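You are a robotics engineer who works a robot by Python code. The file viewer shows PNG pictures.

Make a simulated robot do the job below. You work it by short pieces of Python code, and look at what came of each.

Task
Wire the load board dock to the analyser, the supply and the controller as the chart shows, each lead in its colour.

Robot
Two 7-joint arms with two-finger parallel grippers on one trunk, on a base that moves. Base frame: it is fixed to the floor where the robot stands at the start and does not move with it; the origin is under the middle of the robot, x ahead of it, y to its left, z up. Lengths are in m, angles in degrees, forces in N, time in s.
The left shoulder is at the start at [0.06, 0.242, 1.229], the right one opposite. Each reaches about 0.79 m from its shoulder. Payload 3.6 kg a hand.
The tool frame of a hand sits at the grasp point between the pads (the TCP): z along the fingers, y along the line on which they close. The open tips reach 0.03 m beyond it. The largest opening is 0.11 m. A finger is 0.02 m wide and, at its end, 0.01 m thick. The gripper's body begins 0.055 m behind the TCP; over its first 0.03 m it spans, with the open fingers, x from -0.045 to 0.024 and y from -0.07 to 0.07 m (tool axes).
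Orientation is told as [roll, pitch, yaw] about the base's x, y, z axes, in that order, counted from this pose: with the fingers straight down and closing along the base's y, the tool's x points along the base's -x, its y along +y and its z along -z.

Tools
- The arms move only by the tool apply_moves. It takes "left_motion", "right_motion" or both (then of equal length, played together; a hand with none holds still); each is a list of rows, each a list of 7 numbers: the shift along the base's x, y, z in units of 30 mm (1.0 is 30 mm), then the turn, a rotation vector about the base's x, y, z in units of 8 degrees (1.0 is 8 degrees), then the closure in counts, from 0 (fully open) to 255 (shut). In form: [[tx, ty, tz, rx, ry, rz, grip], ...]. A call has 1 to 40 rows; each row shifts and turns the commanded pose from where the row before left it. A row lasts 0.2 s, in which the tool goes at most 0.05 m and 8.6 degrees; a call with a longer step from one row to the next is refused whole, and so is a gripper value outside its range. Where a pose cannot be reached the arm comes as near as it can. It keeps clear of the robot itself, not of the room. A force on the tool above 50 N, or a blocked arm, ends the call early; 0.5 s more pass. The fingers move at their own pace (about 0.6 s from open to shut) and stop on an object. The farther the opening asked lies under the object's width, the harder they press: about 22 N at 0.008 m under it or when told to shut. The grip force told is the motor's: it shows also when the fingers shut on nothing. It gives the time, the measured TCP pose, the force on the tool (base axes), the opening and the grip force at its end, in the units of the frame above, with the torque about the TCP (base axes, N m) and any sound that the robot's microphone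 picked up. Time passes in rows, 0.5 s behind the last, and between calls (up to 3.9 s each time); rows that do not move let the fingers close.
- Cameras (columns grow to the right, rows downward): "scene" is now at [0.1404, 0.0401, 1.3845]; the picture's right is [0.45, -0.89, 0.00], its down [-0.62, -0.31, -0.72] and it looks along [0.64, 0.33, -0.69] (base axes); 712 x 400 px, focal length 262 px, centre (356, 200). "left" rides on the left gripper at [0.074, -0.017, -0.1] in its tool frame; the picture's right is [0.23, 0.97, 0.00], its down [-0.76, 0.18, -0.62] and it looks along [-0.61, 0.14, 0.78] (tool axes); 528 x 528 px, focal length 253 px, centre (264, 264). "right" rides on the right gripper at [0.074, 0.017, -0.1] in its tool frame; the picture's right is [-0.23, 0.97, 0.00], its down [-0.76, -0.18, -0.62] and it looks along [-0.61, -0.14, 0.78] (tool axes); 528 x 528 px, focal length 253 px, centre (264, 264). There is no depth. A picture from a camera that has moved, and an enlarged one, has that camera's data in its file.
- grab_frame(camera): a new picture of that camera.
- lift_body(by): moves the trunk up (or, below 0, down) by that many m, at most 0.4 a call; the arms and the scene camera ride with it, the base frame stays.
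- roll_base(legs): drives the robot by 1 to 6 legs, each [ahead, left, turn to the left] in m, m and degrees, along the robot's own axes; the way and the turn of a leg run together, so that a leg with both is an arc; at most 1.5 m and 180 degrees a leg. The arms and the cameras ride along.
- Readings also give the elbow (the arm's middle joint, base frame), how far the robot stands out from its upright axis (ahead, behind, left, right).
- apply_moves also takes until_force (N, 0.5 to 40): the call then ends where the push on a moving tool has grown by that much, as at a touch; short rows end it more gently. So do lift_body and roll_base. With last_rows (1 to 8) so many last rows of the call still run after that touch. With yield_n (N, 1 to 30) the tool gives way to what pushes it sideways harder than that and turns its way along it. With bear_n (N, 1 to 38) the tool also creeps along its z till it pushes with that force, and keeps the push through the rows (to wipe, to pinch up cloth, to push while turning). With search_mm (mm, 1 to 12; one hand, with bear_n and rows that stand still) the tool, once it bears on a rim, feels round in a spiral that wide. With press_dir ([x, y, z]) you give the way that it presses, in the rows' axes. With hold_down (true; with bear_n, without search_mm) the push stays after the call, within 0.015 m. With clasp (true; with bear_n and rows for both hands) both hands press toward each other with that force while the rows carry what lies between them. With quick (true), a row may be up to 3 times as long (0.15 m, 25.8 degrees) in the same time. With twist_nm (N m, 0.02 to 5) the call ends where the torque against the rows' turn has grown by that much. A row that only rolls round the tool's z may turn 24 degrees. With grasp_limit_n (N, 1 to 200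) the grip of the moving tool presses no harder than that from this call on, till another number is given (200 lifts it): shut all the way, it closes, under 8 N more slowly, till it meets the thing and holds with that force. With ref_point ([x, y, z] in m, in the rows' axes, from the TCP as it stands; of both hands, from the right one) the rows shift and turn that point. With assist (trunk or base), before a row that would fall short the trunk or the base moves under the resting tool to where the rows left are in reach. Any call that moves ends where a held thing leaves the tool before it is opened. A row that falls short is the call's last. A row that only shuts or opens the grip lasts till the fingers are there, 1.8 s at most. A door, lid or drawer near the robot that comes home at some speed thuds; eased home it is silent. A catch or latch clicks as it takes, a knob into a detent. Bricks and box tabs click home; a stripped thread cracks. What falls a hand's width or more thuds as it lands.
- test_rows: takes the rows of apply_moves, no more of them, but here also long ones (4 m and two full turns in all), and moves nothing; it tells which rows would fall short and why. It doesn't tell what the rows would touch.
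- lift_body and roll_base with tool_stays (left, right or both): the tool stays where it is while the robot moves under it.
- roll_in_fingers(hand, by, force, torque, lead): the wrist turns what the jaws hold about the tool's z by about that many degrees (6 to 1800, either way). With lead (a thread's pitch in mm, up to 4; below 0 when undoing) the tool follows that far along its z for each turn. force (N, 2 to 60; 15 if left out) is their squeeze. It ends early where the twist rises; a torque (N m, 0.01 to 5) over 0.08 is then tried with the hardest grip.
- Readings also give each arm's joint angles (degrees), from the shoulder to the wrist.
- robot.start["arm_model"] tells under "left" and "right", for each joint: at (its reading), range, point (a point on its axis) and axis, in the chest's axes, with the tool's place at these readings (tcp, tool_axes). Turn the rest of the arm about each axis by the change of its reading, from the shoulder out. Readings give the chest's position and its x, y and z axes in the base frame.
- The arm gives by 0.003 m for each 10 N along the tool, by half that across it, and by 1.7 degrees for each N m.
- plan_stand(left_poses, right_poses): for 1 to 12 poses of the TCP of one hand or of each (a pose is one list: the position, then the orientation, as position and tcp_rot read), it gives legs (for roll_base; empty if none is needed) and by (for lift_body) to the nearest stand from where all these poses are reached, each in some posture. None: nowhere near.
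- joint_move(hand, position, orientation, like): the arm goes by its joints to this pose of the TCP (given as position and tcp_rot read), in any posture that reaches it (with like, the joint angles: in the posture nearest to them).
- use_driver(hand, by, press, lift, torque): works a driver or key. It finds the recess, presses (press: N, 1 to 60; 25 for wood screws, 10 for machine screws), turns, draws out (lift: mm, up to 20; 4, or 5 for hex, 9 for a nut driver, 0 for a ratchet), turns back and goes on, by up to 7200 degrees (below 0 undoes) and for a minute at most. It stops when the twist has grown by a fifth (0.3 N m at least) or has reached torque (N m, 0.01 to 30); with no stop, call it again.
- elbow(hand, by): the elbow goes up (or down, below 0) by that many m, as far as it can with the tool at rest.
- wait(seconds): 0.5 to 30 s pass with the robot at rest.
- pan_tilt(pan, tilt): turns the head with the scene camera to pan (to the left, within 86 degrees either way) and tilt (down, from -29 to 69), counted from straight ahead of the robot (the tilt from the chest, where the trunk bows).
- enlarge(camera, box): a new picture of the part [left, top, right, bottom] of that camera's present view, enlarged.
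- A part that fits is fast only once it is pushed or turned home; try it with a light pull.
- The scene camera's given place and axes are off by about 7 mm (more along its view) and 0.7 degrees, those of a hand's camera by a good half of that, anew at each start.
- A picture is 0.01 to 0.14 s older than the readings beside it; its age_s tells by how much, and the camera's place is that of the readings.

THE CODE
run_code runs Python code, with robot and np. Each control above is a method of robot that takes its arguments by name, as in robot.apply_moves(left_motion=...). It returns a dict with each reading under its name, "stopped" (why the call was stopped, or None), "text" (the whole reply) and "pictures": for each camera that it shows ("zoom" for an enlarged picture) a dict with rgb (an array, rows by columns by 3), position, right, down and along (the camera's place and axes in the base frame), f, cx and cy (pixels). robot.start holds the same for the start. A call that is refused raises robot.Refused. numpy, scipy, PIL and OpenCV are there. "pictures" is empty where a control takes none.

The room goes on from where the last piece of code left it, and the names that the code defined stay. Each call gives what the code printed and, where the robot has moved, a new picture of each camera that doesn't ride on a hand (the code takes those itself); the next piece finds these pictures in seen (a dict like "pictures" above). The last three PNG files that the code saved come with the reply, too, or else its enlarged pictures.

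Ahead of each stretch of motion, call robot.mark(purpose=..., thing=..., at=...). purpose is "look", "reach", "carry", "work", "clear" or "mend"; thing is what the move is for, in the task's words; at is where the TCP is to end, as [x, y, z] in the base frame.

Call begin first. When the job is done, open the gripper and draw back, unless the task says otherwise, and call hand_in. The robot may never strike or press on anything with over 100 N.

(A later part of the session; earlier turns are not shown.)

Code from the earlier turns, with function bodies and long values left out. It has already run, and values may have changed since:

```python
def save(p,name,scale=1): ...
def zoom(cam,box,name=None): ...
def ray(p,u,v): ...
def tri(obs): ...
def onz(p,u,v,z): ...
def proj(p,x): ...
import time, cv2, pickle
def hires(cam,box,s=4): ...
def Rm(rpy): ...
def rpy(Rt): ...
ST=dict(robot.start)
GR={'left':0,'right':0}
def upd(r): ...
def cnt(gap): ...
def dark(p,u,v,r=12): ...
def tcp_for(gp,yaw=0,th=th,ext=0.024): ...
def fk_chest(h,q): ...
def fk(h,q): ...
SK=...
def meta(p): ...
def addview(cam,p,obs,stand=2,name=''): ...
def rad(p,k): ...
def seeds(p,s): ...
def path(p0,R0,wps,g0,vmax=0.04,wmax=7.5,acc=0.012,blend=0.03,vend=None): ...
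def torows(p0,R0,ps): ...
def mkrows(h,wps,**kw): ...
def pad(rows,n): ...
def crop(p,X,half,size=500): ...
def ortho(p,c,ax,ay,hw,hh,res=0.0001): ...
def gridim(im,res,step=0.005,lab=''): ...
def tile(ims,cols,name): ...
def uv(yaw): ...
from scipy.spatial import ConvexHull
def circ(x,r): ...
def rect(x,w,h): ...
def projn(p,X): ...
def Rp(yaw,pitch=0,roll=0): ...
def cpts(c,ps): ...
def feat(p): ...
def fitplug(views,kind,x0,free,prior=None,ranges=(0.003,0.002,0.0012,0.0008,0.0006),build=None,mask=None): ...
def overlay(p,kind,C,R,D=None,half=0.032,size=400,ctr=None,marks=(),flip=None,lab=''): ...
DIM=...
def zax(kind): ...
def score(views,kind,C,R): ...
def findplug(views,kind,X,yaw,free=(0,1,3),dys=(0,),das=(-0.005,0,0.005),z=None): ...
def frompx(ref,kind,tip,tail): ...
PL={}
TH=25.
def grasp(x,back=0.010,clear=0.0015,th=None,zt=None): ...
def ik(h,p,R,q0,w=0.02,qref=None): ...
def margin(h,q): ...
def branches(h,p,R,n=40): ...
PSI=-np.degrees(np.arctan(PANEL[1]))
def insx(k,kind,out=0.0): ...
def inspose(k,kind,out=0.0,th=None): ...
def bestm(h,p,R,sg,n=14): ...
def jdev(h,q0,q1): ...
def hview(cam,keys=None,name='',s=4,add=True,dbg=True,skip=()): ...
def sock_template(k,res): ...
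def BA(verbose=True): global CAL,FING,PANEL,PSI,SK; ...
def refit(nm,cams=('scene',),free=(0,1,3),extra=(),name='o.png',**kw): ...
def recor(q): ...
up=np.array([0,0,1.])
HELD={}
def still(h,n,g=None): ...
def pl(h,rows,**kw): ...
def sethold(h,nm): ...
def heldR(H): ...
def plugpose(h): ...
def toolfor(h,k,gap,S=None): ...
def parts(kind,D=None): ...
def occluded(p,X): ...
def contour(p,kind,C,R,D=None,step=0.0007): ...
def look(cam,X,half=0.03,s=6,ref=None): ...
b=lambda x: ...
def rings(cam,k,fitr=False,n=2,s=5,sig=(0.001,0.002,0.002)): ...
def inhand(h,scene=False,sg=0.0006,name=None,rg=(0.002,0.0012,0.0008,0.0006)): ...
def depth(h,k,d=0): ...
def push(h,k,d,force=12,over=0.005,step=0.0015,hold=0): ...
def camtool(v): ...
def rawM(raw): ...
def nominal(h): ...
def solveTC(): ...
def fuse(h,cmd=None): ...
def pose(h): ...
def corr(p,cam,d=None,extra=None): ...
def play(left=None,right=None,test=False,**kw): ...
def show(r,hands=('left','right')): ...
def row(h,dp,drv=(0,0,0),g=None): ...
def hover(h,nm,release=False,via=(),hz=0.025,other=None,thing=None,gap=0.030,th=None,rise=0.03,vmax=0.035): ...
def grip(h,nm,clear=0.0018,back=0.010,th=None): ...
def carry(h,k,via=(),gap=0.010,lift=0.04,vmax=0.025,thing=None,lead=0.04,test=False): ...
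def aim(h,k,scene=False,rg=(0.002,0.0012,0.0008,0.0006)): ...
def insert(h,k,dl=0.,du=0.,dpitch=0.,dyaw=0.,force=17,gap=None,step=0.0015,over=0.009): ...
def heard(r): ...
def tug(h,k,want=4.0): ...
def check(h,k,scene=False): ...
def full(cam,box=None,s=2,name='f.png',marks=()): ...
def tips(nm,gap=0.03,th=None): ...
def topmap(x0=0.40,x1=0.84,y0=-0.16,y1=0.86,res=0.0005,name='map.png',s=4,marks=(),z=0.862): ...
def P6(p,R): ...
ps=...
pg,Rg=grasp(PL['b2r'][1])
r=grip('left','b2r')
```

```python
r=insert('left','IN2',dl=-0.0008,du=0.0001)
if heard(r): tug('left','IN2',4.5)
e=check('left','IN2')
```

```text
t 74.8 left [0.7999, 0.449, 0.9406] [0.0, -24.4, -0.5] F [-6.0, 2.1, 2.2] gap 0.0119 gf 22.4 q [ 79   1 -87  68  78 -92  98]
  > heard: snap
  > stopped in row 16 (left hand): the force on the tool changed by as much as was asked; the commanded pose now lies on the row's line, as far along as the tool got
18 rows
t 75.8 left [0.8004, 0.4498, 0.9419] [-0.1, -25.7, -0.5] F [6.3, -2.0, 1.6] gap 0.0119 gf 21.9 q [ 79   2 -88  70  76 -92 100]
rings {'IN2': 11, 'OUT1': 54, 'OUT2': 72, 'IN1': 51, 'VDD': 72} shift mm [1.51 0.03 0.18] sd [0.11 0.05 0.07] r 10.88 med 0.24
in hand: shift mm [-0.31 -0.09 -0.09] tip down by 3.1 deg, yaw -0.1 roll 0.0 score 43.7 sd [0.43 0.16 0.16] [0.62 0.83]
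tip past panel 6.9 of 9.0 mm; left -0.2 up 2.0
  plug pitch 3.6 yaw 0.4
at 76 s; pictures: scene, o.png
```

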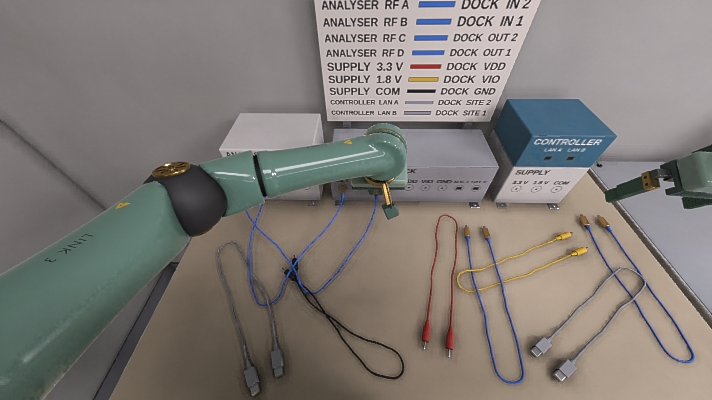

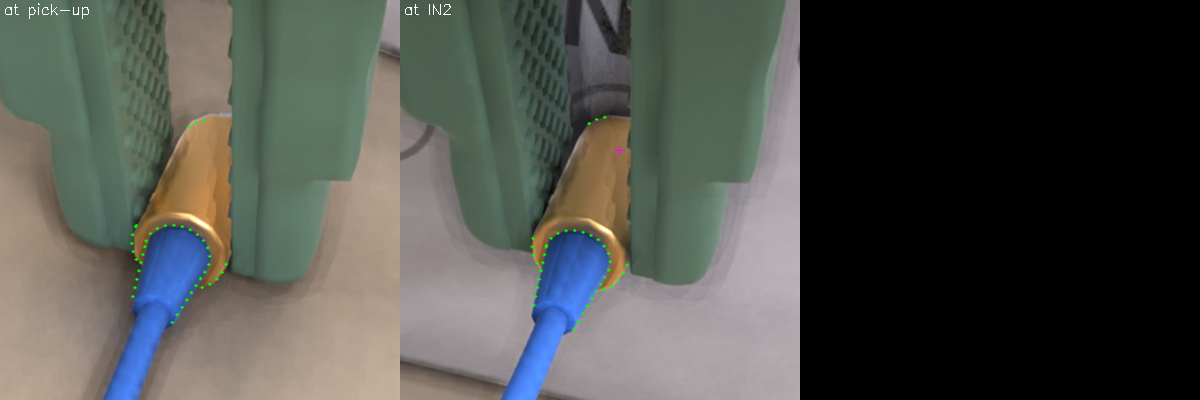

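```python
sv=refit('b3r',das=(0,))
fuse('right')
robot.mark(purpose='clear',thing='plug in dock IN 2',at=[0.62,0.78,1.03])
pl('left',still('left',1,cnt(0.026))); HELD.pop('left')
p0,R0=pose('left'); rl=mkrows('left',[(p0+[-0.012,0,0.04],R0,GR['left']),(np.array([0.62,0.78,1.03]),Rm([0,-20,0]),GR['left'])],vmax=0.04,acc=0.01)
pg,Rg=grasp(PL['b3r'][1]); rr=mkrows('right',[(pg+[0,0,0.07],Rg,cnt(0.028)),(pg+up*0.025,Rg,cnt(0.028))],vmax=0.03,acc=0.008)
robot.mark(purpose='reach',thing='third blue lead, for OUT 2',at=list(map(float,pg)))
r=play(left=rl,right=rr)
vs=refit('b3r',cams=('right',),das=(-0.002,0,0.002))
```

```text
b3r [ 0.7219  0.192   0.8657 -1.6557  0.    ] moved [ 0.4 -0.2  0.7] score 36.5
t 77.5 left [0.8004, 0.4501, 0.9415] [-0.3, -25.7, -0.7] F [0.4, 0.3, 0.9] gap 0.0254 gf 0.0 q [ 79   2 -88  70  76 -92  99]
t 81.2 left [0.6176, 0.7786, 1.03] [0.1, -19.8, 0.0] F [-0.2, -1.1, 0.2] gap 0.0254 gf 0.0 q [ 82  74 -80 138  97 -98  94]
t 81.2 right [0.7063, 0.192, 0.9188] [0.0, -24.9, -1.7] F [0.3, 0.6, -0.2] gap 0.0276 gf 0.2 q [ 47  59 -57 116  70 -89  81]
b3r [ 0.7214  0.1914  0.8657 -2.0387  0.    ] moved [-0.6 -0.5  0. ] score 33.9
at 81 s; pictures: scene, o.png
```

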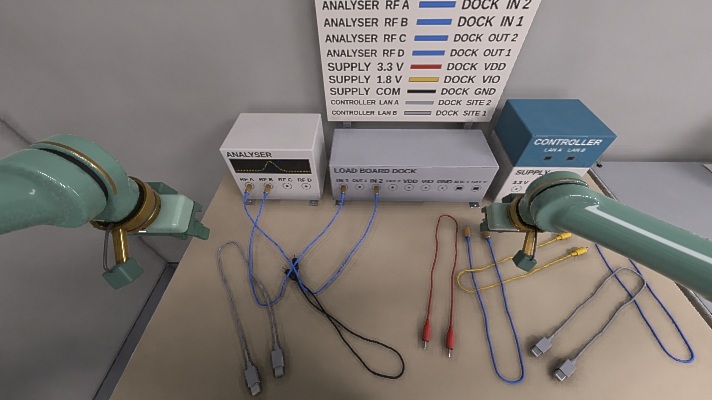

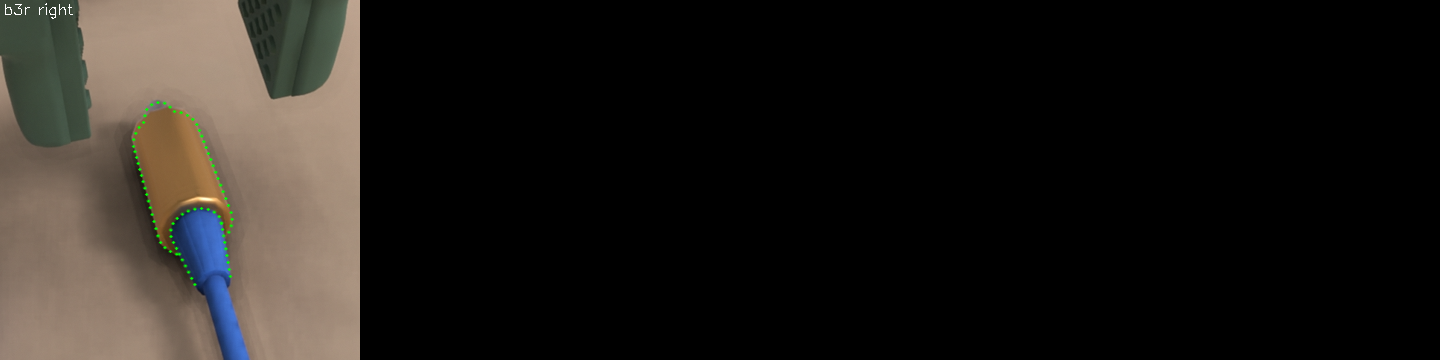

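```python
r=grip('right','b3r')
if 0.008<r['right_finger_gap']<0.0135:
    p0,R0=pose('right'); p1,R1=toolfor('right','OUT2',0.01)
    carry('right','OUT2',lift=0.03,via=[(p0+[-0.03,0.01,0.14],R0),(p1+[-0.09,-0.02,0.10],R1)],vmax=0.03); e=aim('right','OUT2',scene=True)
```

```text
t 83.0 right [0.7086, 0.1921, 0.8922] [0.0, -25.4, -1.9] F [-0.4, -1.2, 0.2] gap 0.0117 gf 21.9 q [ 44  58 -58 113  65 -85  79]
held {'nm': 'b3r', 'kind': 'rf', 'c': array([-0.001 ,  0.    ,  0.0299]), 'th': np.float64(25.2144359776947), 'yaw': 0.0, 'roll': 0.0, 'c0': array([-0.001 ,  0.    ,  0.0299]), 'th0': np.float64(25.2144359776947)}
ref c0 [-1.56 -0.31 30.21] yaw 0.3
in hand: shift mm [ 0.25  0.44 -2.01] tip down by 3.8 deg, yaw 1.3 roll 0.0 score 40.6 sd [1.1  0.16 0.15] [0.61 0.84]
t 87.8 right [0.7806, 0.4111, 0.941] [-0.1, -25.2, -2.3] F [0.0, -0.2, -0.3] gap 0.0117 gf 21.9 q [  65   20  -70   92   72 -107  100]
rings {'OUT2': 22, 'IN2': 50, 'VDD': 30, 'OUT1': 72, 'VIO': 72} shift mm [ 1.28 -0.94 -0.11] sd [0.11 0.05 0.07] r 10.88 med 0.17
in hand: shift mm [-0.62  0.06 -0.46] tip down by 3.9 deg, yaw 0.5 roll 0.0 score 43.6 sd [0.48 0.17 0.13] [0.6  0.72]
  less reference: shift [-0.87 -0.39  1.55] tip up 0.1
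tip past panel -9.8 of 9.0 mm; left 0.8 up -0.6
  plug pitch 0.1 yaw -0.8
at 88 s; pictures: scene, o.png
```

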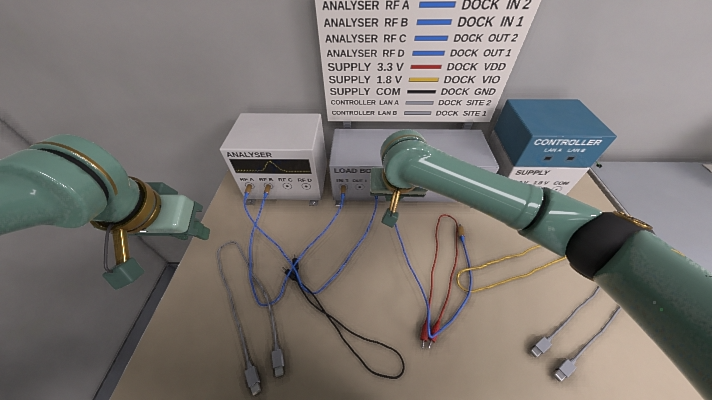

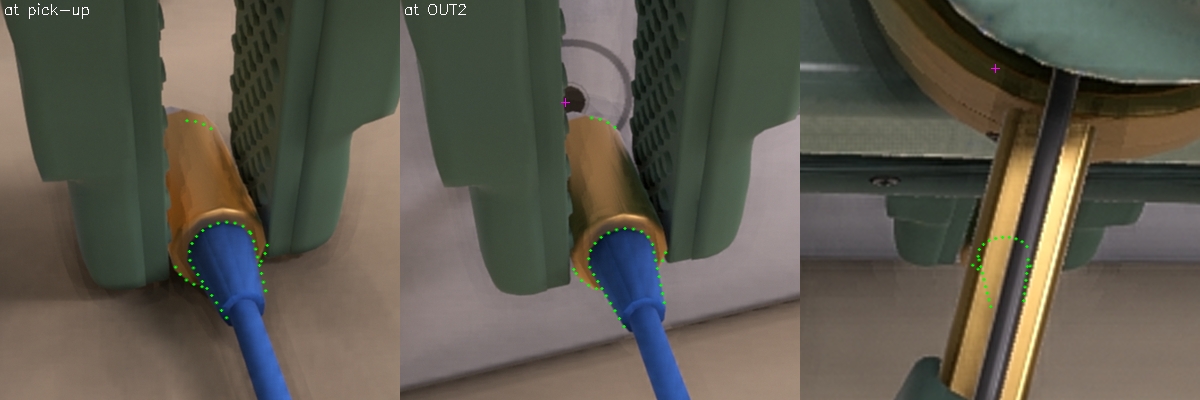

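```python
_inhand=inhand
def inhand(h,scene=False,sg=0.00003,name=None,rg=(0.002,0.0012,0.0008,0.0006)): return _inhand(h,scene,sg,name,rg)
r=insert('right','OUT2',dl=-0.0010,du=0.0,dyaw=1.0)
if heard(r): tug('right','OUT2',4.0)
e=check('right','OUT2')
```

```text
t 91.7 right [0.7996, 0.408, 0.9413] [-0.1, -24.2, -1.3] F [-5.9, -2.8, 1.3] gap 0.0117 gf 21.7 q [  66   18  -69   86   72 -104   94]
  > heard: snap
  > stopped in row 17 (right hand): the force on the tool changed by as much as was asked; the commanded pose now lies on the row's line, as far along as the tool got
17 rows
t 92.7 right [0.7991, 0.4077, 0.9408] [0.3, -25.2, -1.6] F [3.4, 0.1, -1.5] gap 0.0117 gf 22.1 q [  66   19  -69   88   71 -104   95]
rings {'OUT2': 11, 'IN2': 52, 'VDD': 55, 'OUT1': 72, 'VIO': 72} shift mm [ 0.58 -1.04  0.48] sd [0.1  0.05 0.07] r 10.88 med 0.19
in hand: shift mm [-0.74  0.07 -0.43] tip down by 4.2 deg, yaw 0.5 roll 0.0 score 42.8 sd [0.02 0.18 0.17] [0.68 0.89]
tip past panel 7.8 of 9.0 mm; left 0.2 up 1.5
  plug pitch 4.2 yaw 0.0
at 93 s; pictures: scene, o.png
```

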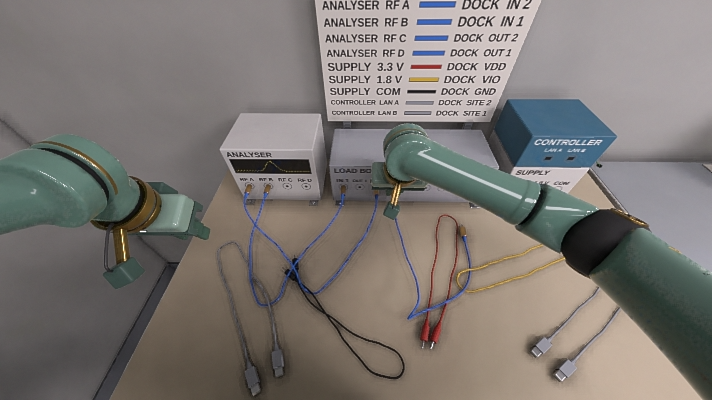

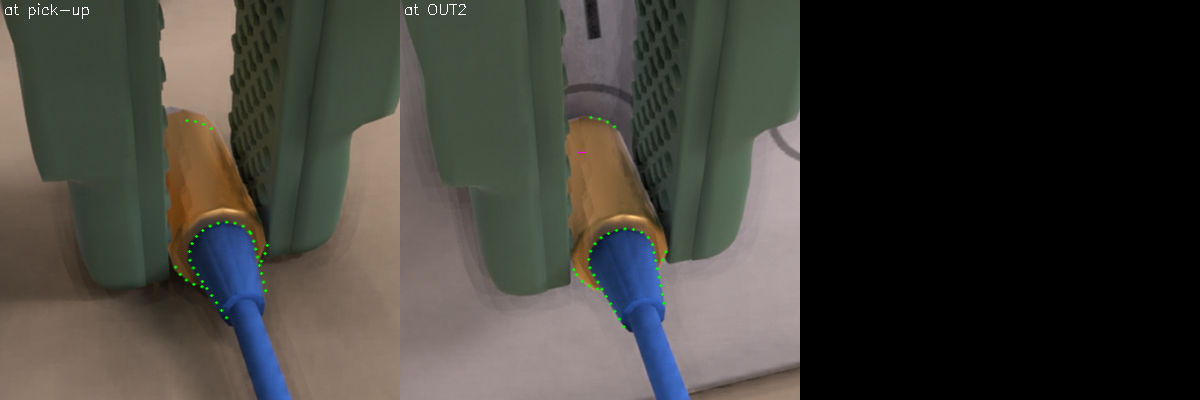

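```python
pg,Rg=grasp(PL['y1'][1]); p0,R0=pose('right')
Rmid=Rm([0,-TH,-55])
pl('right',mkrows('right',[(p0+[-0.012,0,0.04],R0,200),(pg+[-0.01,0.05,0.09],Rmid,200),(pg+up*0.025,Rg,200)]),test=True)
r=hover('right','y1',release=True,via=[(pg+[-0.01,0.05,0.09],Rmid)],thing='yellow lead, for VIO',gap=0.028,rise=0.04)
vs=refit('y1',cams=('right',),das=(-0.01,-0.005,0,0.005))
big=topmap(0.42,0.84,0.0,0.6,res=0.0006,name='map.png')
```

```text
15 rows: every row is in reach
t 93.7 right [0.7956, 0.4103, 0.9404] [0.3, -25.2, -1.6] F [-0.3, 0.2, 0.4] gap 0.026 gf 0.1 q [  66   19  -69   88   71 -104   95]
t 97.6 right [0.7104, 0.0258, 0.918] [-0.5, -24.9, -68.1] F [0.6, -0.3, -0.5] gap 0.0266 gf 0.1 q [  56   63  -62   97   81 -106  135]
y1 [  0.7159   0.0128   0.8657 -68.8786   0.    ] moved [ 0.2 -2.2  0.5] score 37.0
at 98 s; pictures: scene, o.png, map.png
```

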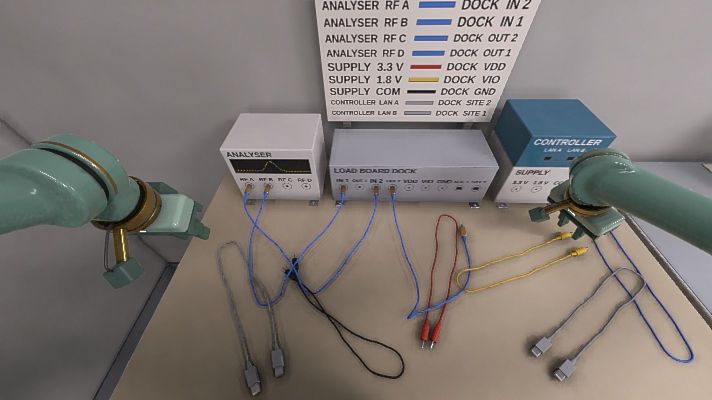

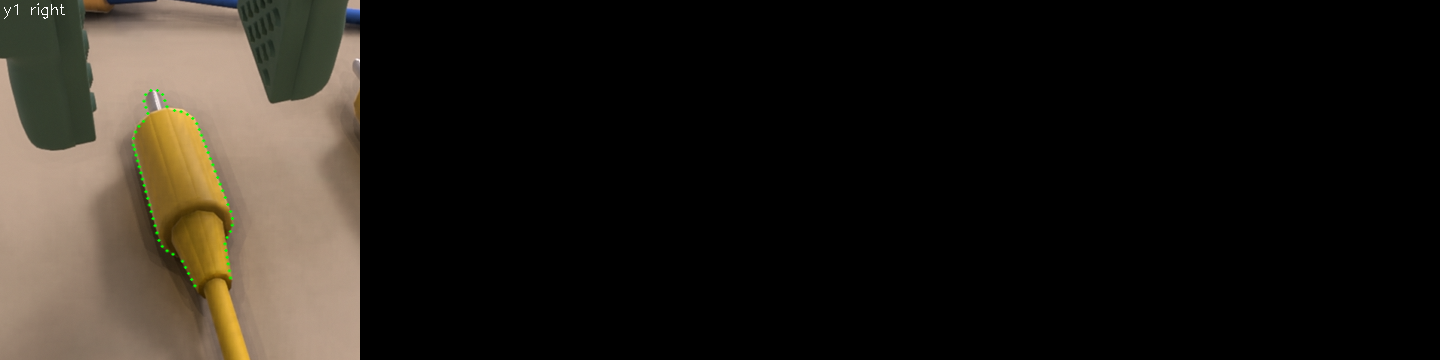

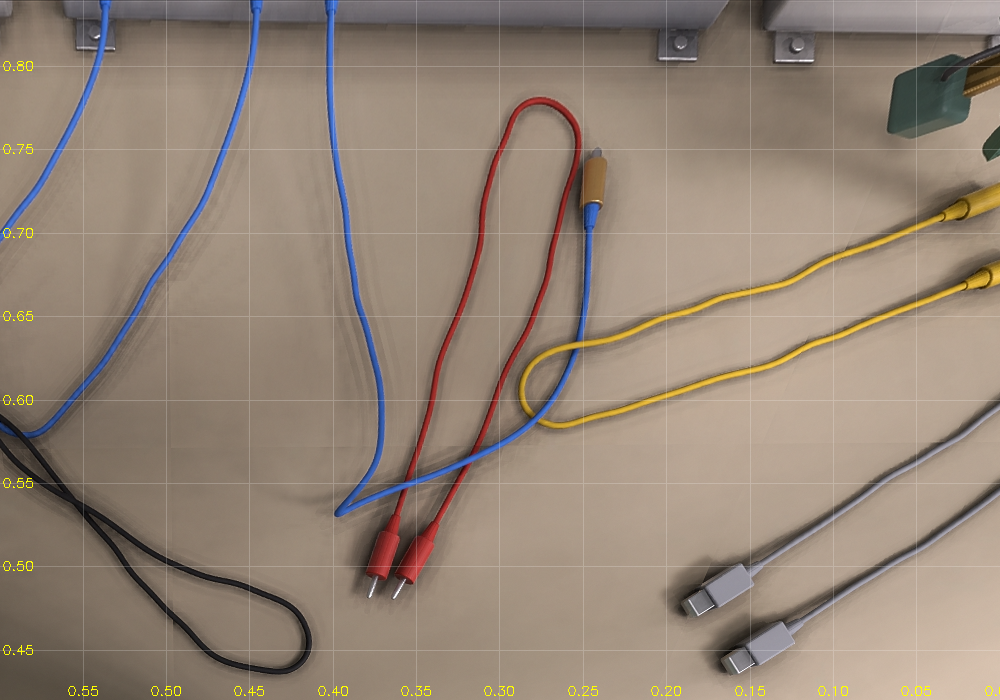

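```python
_grip=grip
def grip(h,nm,**kw):
    r=_grip(h,nm,**kw); H=HELD[h]; H['byaw']=H['yaw']; H['yaw']=0.; return r
r=grip('right','y1')
if 0.008<r['right_finger_gap']<0.0135:
    p0,R0=pose('right'); p1,R1=toolfor('right','VIO',0.008)
    carry('right','VIO',gap=0.008,lift=0.03,via=[(np.array([0.70,0.12,1.03]),Rm([0,-TH,-50])),(np.array([0.71,0.37,1.02]),R1)],vmax=0.03); e=aim('right','VIO')
```

```text
t 99.7 right [0.7124, 0.0264, 0.8926] [0.0, -24.9, -68.8] F [-0.5, 0.3, 0.1] gap 0.012 gf 22.3 q [  53   62  -63   94   77 -102  134]
held {'nm': 'y1', 'kind': 'ban', 'c': array([-0.0011,  0.    ,  0.0302]), 'th': np.float64(24.978037822904565), 'yaw': 0.0, 'roll': 0.0, 'c0': array([-0.0011,  0.    ,  0.0302]), 'th0': np.float64(24.978037822904565)}
ref c0 [-1.19 -0.35 30.26] yaw 0.1
in hand: shift mm [-0.3   0.18 -0.15] tip down by 3.1 deg, yaw 1.3 roll 0.0 score 36.5 sd [0.02 0.15 0.11] [0.59 0.98]
t 104.6 right [0.7763, 0.3284, 0.9404] [0.0, -24.8, -1.2] F [0.3, 1.0, 0.2] gap 0.012 gf 21.1 q [  60   32  -62  100   73 -105   91]
rings {'VIO': 23, 'GND': 28, 'VDD': 72, 'S1': 72, 'OUT2': 53} shift mm [ 0.61 -0.8   0.01] sd [0.11 0.04 0.07] r 10.88 med 0.20
in hand: shift mm [-0.21  0.06 -0.12] tip down by 1.2 deg, yaw 0.4 roll 0.0 score 42.3 sd [0.02 0.17 0.13] [0.65 1.01]
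  less reference: shift [ 0.09 -0.11  0.04] tip up -1.8
tip past panel -8.8 of 14.0 mm; left 1.3 up -1.0
  plug pitch -1.9 yaw 0.2
at 105 s; pictures: scene, o.png
```

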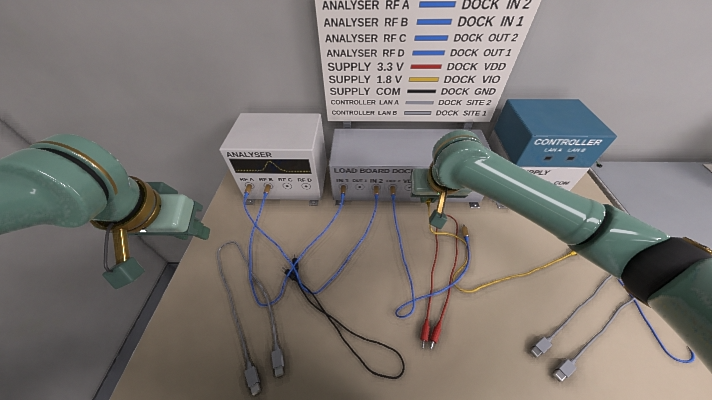

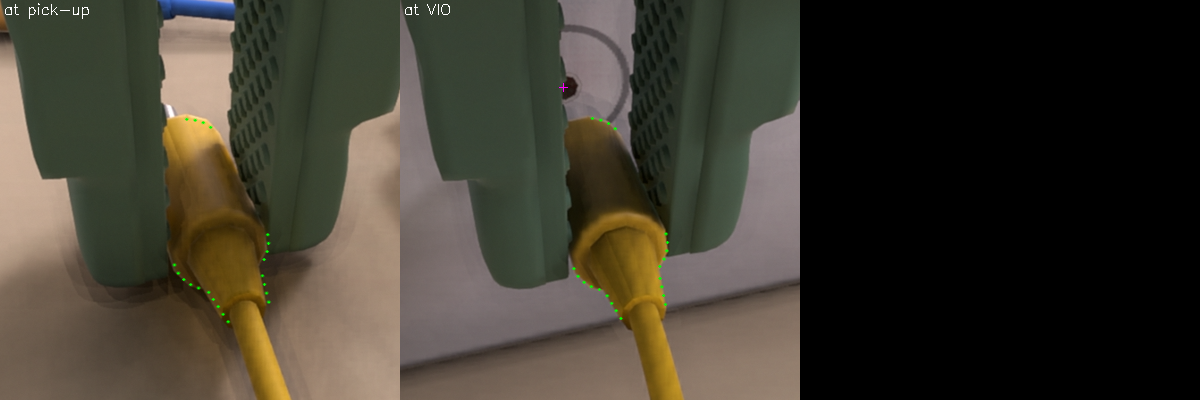

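```python
def tipview(h,k,half=0.009,scene=False):
    H=HELD[h]; D=DIM[H['kind']]; C,Rw=plugpose(h); t=D['L']/2+D['pl']; tip=C+Rw[:,0]*t; S=SK[k]+H['d']; ims=[]
    for cam in [h]+(['scene'] if scene else []):
        v=look(cam,tip,half=0.02); q=crop(v,(tip+S)/2-Rw[:,0]*0.003,half if cam!='scene' else 0.02,500); im=q['rgb'].astype(np.float32); lo,hi=np.percentile(im,[1,99.5]); im=(255*np.clip((im-lo)/(hi-lo),0,1)**0.8).astype(np.uint8)
        pts=parts(H['kind'])[1]; u=projn(q,C+pts@Rw.T); hl=u[ConvexHull(u).vertices]
        for a_,b_ in zip(hl,np.roll(hl,1,0)):
            for s_ in np.arange(0,1,14/max(np.linalg.norm(a_-b_),14)): cv2.circle(im,tuple(map(int,a_+(b_-a_)*s_)),1,(0,255,0),-1)
        u=proj(q,S); cv2.drawMarker(im,(int(u[0]),int(u[1])),(255,0,255),cv2.MARKER_CROSS,11,1)
        ims.append(im[::-1,::-1].copy() if cam!='scene' else im)
    tile(ims,len(ims),'t.png')
tipview('right','VIO',scene=True)
```

```text
at 105 s; pictures: t.png
```

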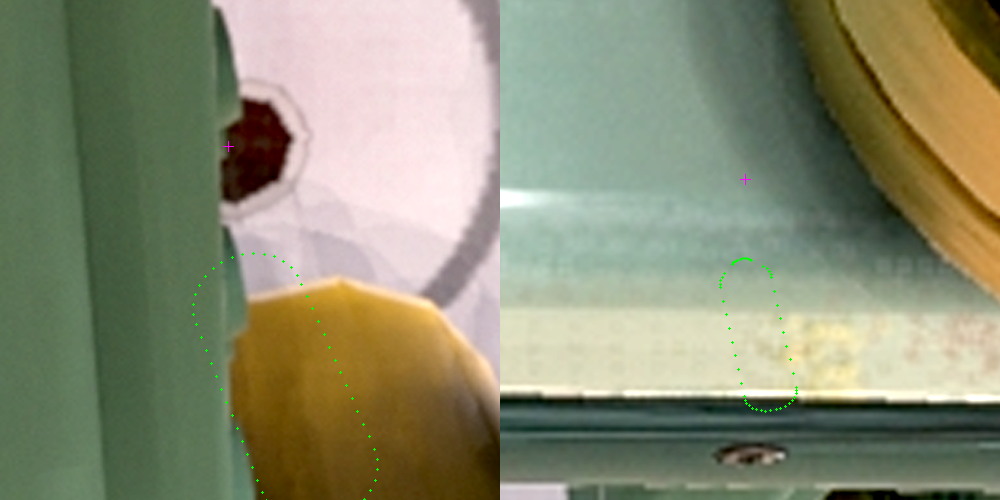

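```python
r=insert('right','VIO',dl=-0.0012,du=0.0011,dpitch=1.5)
if heard(r): tug('right','VIO',4.0)
e=aim('right','VIO')
```

```text
t 109.0 right [0.798, 0.3261, 0.9403] [-0.1, -25.6, -1.0] F [-5.2, -2.5, 1.0] gap 0.012 gf 22.0 q [  61   30  -62   94   71 -102   86]
  > heard: snap
  > stopped in row 19 (right hand): the force on the tool changed by as much as was asked; the commanded pose now lies on the row's line, as far along as the tool got
20 rows
t 110.0 right [0.7975, 0.326, 0.9398] [0.2, -26.6, -1.1] F [3.1, 1.1, -1.0] gap 0.012 gf 22.0 q [  60   31  -62   96   70 -101   87]
rings {'VIO': 12, 'GND': 58, 'VDD': 72, 'S1': 72, 'OUT2': 55} shift mm [ 0.39 -0.74 -0.28] sd [0.1  0.05 0.07] r 10.88 med 0.21
in hand: shift mm [-0.25  0.04 -0.14] tip down by 1.3 deg, yaw 0.4 roll 0.0 score 41.4 sd [0.02 0.16 0.13] [0.62 1.  ]
  less reference: shift [ 0.05 -0.13  0.01] tip up -1.8
tip past panel 13.7 of 14.0 mm; left -0.0 up -0.7
  plug pitch -0.2 yaw 0.4
at 110 s; pictures: scene, o.png
```

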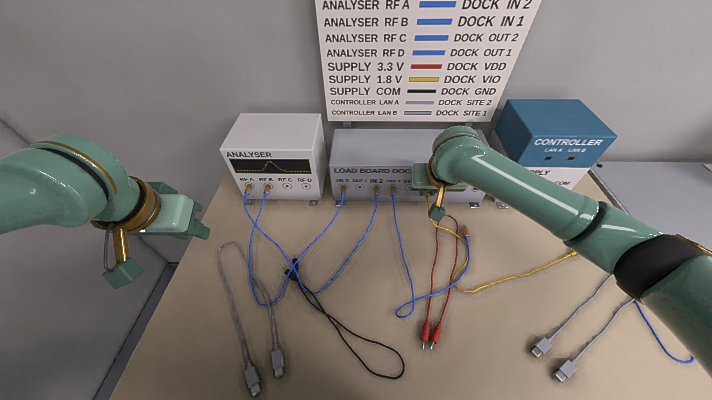

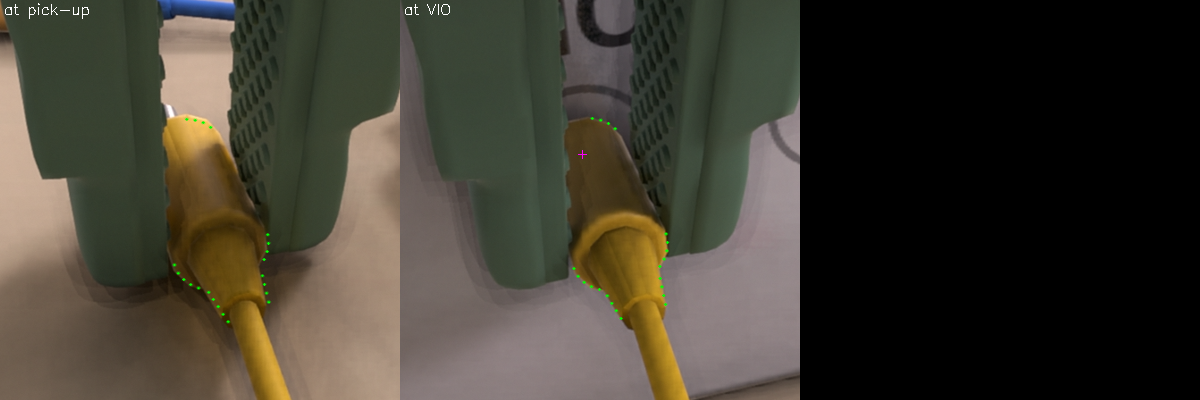

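```python
big=topmap(0.46,0.82,0.10,0.50,res=0.0004,name='map.png',s=6)
q=full('right',[0,0,528,264],2)
```

```text
at 110 s; pictures: map.png, f.png
```

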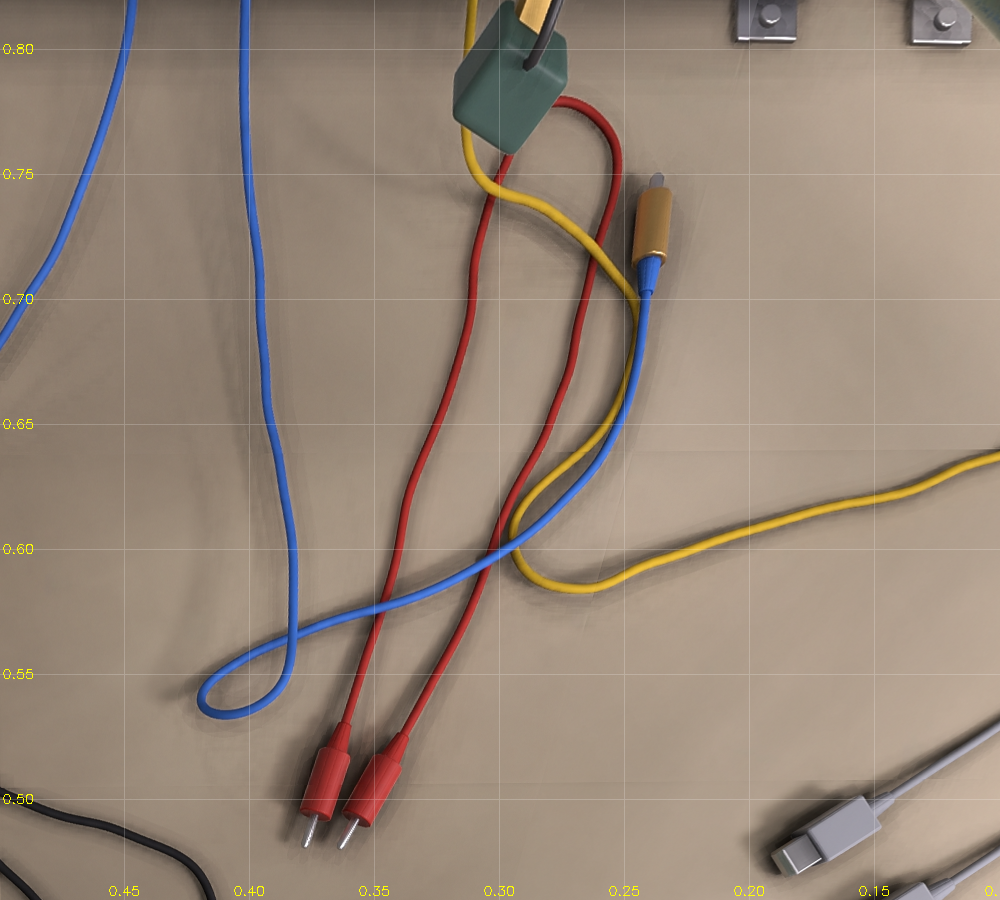

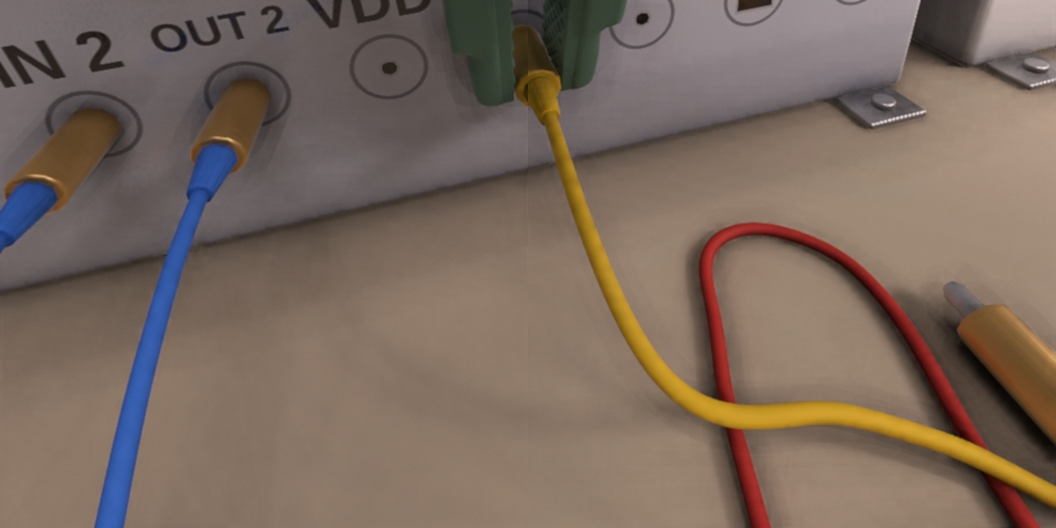

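```python
PL['b3l'][1][:4]=[0.727,0.2395,zax('rf'),-6]
sv=refit('b3l',dys=(0,5))
pg,Rg=grasp(PL['b3l'][1])
r=hover('right','b3l',release=True,via=[(pg+[0.0,0.0,0.075],None)],thing='other plug of the third blue lead, for RF C',gap=0.020,rise=0.035,hz=0.02)
vs=refit('b3l',cams=('right',),das=(-0.002,0,0.002))
v=look('right',PL['b3l'][1][:3],half=0.045); x=PL['b3l'][1]
tile([overlay(v,'rf',x[:3],Rp(*x[3:6]),size=600,half=0.04,marks=tips('b3l',0.020))],1,'o.png')
```

```text
b3l [ 0.7257  0.2409  0.8657 -5.0997  0.    ] moved [-1.3  1.4  0. ] score 33.1
t 111.5 right [0.7982, 0.3268, 0.9406] [0.0, -26.6, -1.1] F [-0.2, 0.3, -0.2] gap 0.026 gf 0.2 q [  60   31  -62   95   70 -101   86]
t 113.7 right [0.7105, 0.2425, 0.9124] [0.1, -24.9, -5.1] F [0.7, -0.3, -0.8] gap 0.0197 gf 0.3 q [ 49  50 -60 115  69 -98  92]
b3l [ 0.7245  0.2406  0.8657 -5.1889  0.    ] moved [-1.2 -0.3  0. ] score 33.0
at 114 s; pictures: scene, o.png
```

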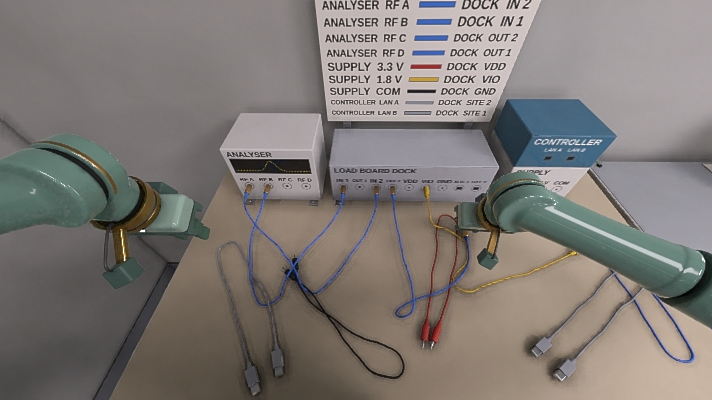

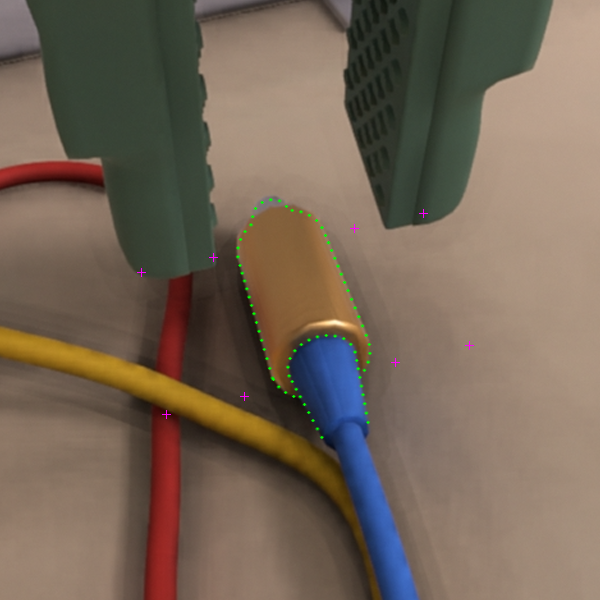

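```python
S=corr(robot.grab_frame(camera='scene')['pictures']['scene'],'scene'); print('wall foot',onz(S,60,345,0),onz(S,165,265,0),'elbow',ST['left_elbow'],ST['stands out'])
PL['b3l'][1][:2]=[0.7249,0.2401]
r=grip('right','b3l',back=0.009)
if 0.008<r['right_finger_gap']<0.0135:
    p0,R0=pose('right'); p1,R1=toolfor('right','C',0.01)
    robot.mark(purpose='carry',thing='blue lead to analyser RF C',at=list(map(float,p1)))
    pl('right',mkrows('right',[(p0+up*0.03,R0,255),(np.array([0.68,0.30,1.04]),Rm([0,-TH,-12]),255)],vmax=0.03,acc=0.008))
    r=upd(robot.roll_base(legs=[[0,0,15]])); show(r); print(r['robot x, y, heading'])
    r=upd(robot.pan_tilt(pan=-15,tilt=48)); fuse('left'); fuse('right')
    carry('right','C',lift=0.0,via=[(p1+[-0.08,-0.04,0.08],R1)],vmax=0.03,test=True)
```

```text
wall foot [0.6542 1.9326 0.    ] [1.0745 1.6302 0.    ] elbow [0.3956, 1.0214, 1.2122] [0.503, 0.304, 0.599, 0.538]
t 115.3 right [0.7126, 0.2406, 0.8933] [0.2, -24.9, -5.2] F [-0.4, 0.0, 2.1] gap 0.0117 gf 21.7 q [ 47  49 -60 113  65 -95  90]
held {'nm': 'b3l', 'kind': 'rf', 'c': array([-0.    ,  0.    ,  0.0301]), 'th': np.float64(24.974548484072805), 'yaw': 0.0, 'roll': 0.0, 'c0': array([-0.    ,  0.    ,  0.0301]), 'th0': np.float64(24.974548484072805)}
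ref c0 [ 0.79 -0.06 29.77] yaw 0.2
in hand: shift mm [-0.32  0.1  -0.17] tip down by 1.9 deg, yaw 0.6 roll 0.0 score 40.8 sd [0.02 0.16 0.16] [0.67 0.84]
t 117.4 right [0.679, 0.2995, 1.04] [-0.2, -25.0, -12.0] F [1.2, 1.1, -0.5] gap 0.0116 gf 21.0 q [  71   44  -66  127  102 -132  132]
t 118.8 left [0.5296, 0.8682, 1.03] [0.2, -19.7, 15.1] F [0.9, -0.9, 0.2] gap 0.0254 gf 0.1 q [ 82  74 -80 138  97 -98  94]
t 118.8 right [0.7133, 0.4207, 1.0407] [-0.1, -24.8, 3.0] F [0.4, -0.3, 0.0] gap 0.0116 gf 22.3 q [  71   44  -66  127  102 -132  132]
[0.2288, 0.4854, 15.0]
18 rows: every row is in reach
at 120 s; pictures: scene, 500_zoom.png, 502_zoom.png
```

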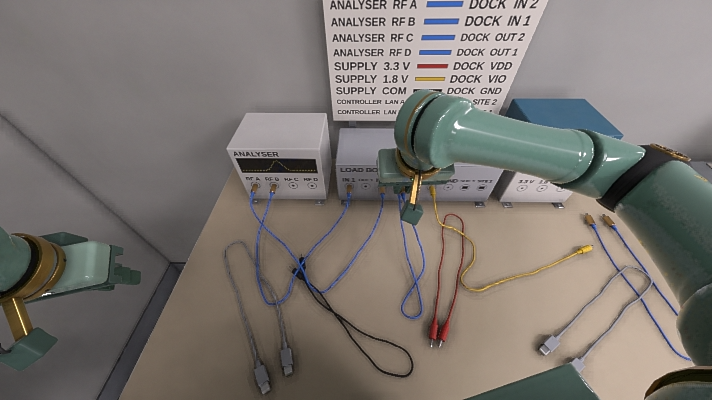

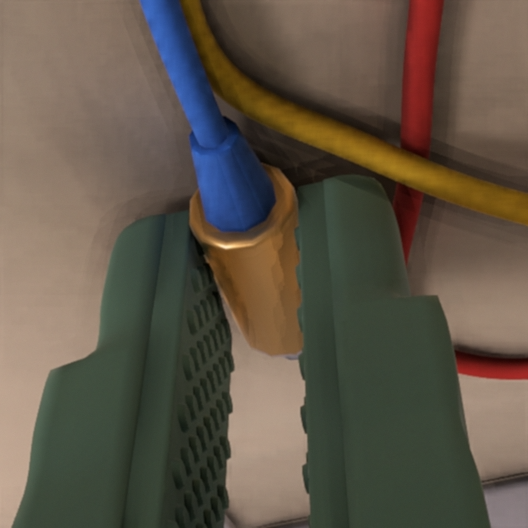

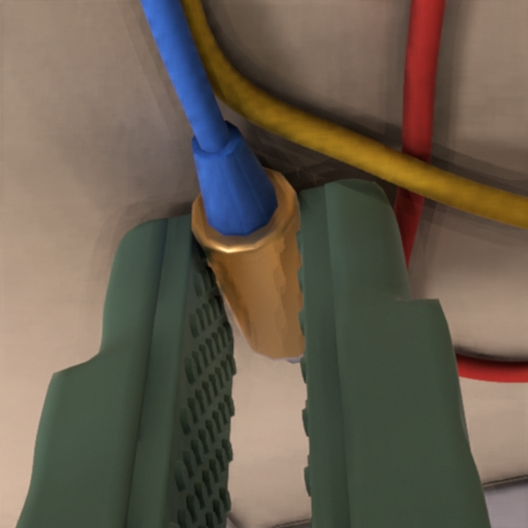

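```python
p1,R1=toolfor('right','C',0.01)
carry('right','C',lift=0.0,via=[(p1+[-0.08,-0.04,0.08],R1)],vmax=0.03); e=aim('right','C')
```

```text
t 124.0 right [0.7877, 0.6739, 0.9393] [-0.2, -25.0, -0.7] F [0.2, 0.2, 0.9] gap 0.0116 gf 22.0 q [  73   -6  -75   57   69 -103  109]
rings {'C': 17, 'B': 56, 'D': 48, 'A': 56} shift mm [ 0.43 -0.92  0.26] sd [0.14 0.05 0.08] r 10.88 med 0.23
in hand: shift mm [-0.45  0.1  -0.25] tip down by 2.8 deg, yaw 0.4 roll 0.0 score 41.7 sd [0.02 0.17 0.16] [0.65 0.86]
  less reference: shift [-0.13 -0.   -0.08] tip up 0.9
tip past panel -10.2 of 9.0 mm; left 1.0 up -0.7
  plug pitch 0.9 yaw 0.6
at 124 s; pictures: scene, o.png
```

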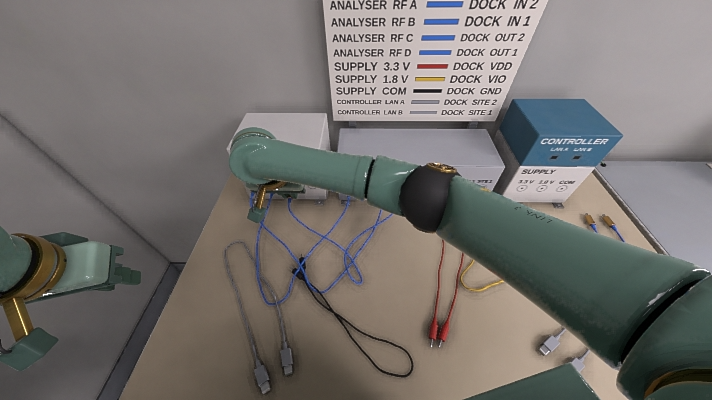

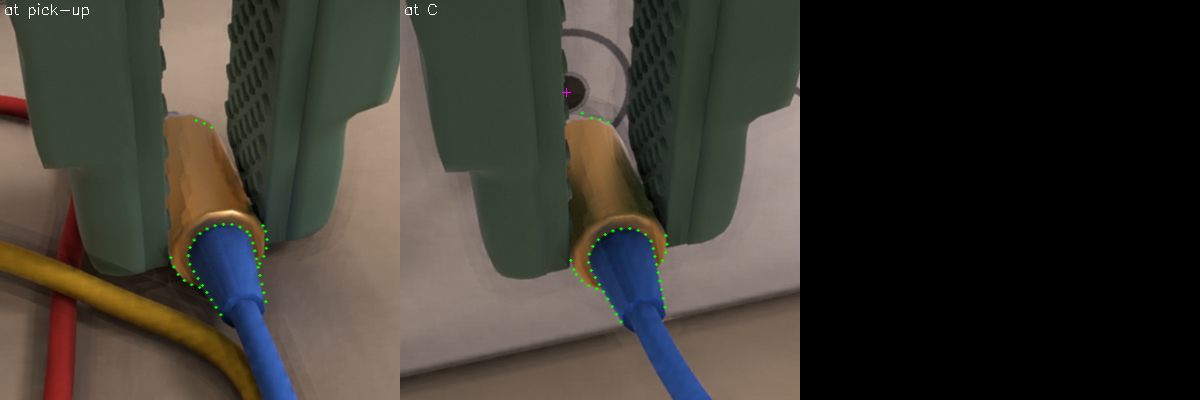

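```python
r=insert('right','C',dl=-0.0009,du=0.0009)
if heard(r): tug('right','C',4.0)
e=aim('right','C')
```

```text
t 128.2 right [0.8092, 0.6736, 0.9421] [-0.4, -24.2, -0.7] F [-6.1, -2.3, 1.1] gap 0.0118 gf 21.7 q [ 75  -9 -73  49  68 -99 102]
  > heard: snap
  > stopped in row 17 (right hand): the force on the tool changed by as much as was asked; the commanded pose now lies on the row's line, as far along as the tool got
17 rows
t 129.2 right [0.8079, 0.6723, 0.9415] [0.1, -25.4, -0.9] F [3.0, 0.3, 0.1] gap 0.0118 gf 22.3 q [ 74  -8 -74  52  67 -99 104]
rings {'C': 9, 'B': 55, 'D': 72, 'A': 56} shift mm [ 0.33 -1.68  0.21] sd [0.11 0.05 0.08] r 10.88 med 0.14
in hand: shift mm [ 0.93 -0.38  0.49] tip down by 0.6 deg, yaw -0.3 roll 0.0 score 26.8 sd [0.02 0.21 0.18] [0.78 0.88]
  less reference: shift [ 1.25 -0.47  0.65] tip up -1.4
tip past panel 9.4 of 9.0 mm; left -0.2 up -1.1
  plug pitch -0.9 yaw -0.2
at 129 s; pictures: scene, o.png
```

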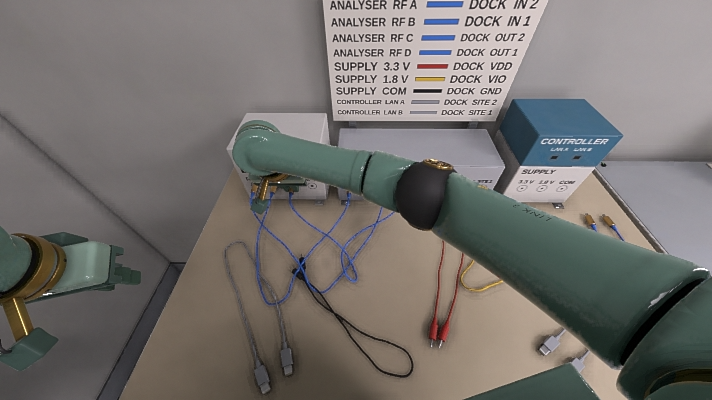

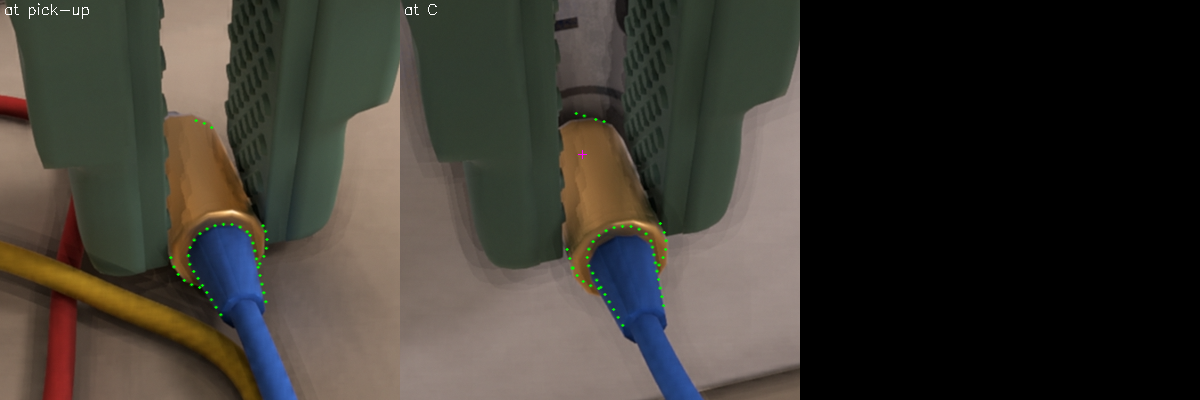

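```python
sv=refit('b4l',das=(0,))
pg,Rg=grasp(PL['b4l'][1])
r=hover('right','b4l',release=True,via=[(np.array([0.72,0.55,1.0]),None),(pg+[-0.02,0.03,0.09],None)],thing='fourth blue lead, for OUT 1',gap=0.028,rise=0.04,vmax=0.045)
vs=refit('b4l',cams=('right',),das=(-0.002,0,0.002))
ims=[]
for k in('A','B','C','IN1','IN2','OUT2'):
    x=insx(k,'rf'); v=look('scene',x[:3]); v.pop('tools'); xx,i=fitplug([v],'rf',x,[0,1,3],ranges=(0.002,0.001,0.0008)); print(k,((xx[:3]-x[:3])*1000).round(1),round(xx[3]-PSI,1)); ims.append(overlay(v,'rf',x[:3],Rp(*x[3:6]),size=260,lab=k))
tile(ims,6,'s.png')
big=topmap(0.42,0.84,-0.17,0.3,res=0.0006,name='map.png')
```

```text
b4l [ 0.7584 -0.0556  0.8657 -6.4448  0.    ] moved [ 0.3 -0.2  0.7] score 39.0
t 129.8 right [0.8066, 0.6733, 0.9413] [0.1, -24.9, -0.9] F [-0.5, -0.3, 0.3] gap 0.0258 gf 0.0 q [  74   -8  -74   51   68 -100  104]
t 134.8 right [0.745, -0.053, 0.9179] [-0.2, -24.9, -6.1] F [0.5, -0.9, 1.0] gap 0.0268 gf 0.1 q [ 41  99 -72  90  99 -35  26]
b4l [ 0.7583 -0.0564  0.8657 -6.3245  0.    ] moved [-0.1 -0.8  0. ] score 31.8
A [-0.7 -0.4  0. ] 1.2
B [-0.5 -0.1  0. ] 0.5
C [-0.4 -0.   0. ] -0.0
IN1 [-0.  -0.1  0. ] 0.2
IN2 [-0.3  0.1  0. ] 0.2
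OUT2 [-0.3  0.2  0. ] -0.5
at 135 s; pictures: scene, o.png, s.png, map.png
```

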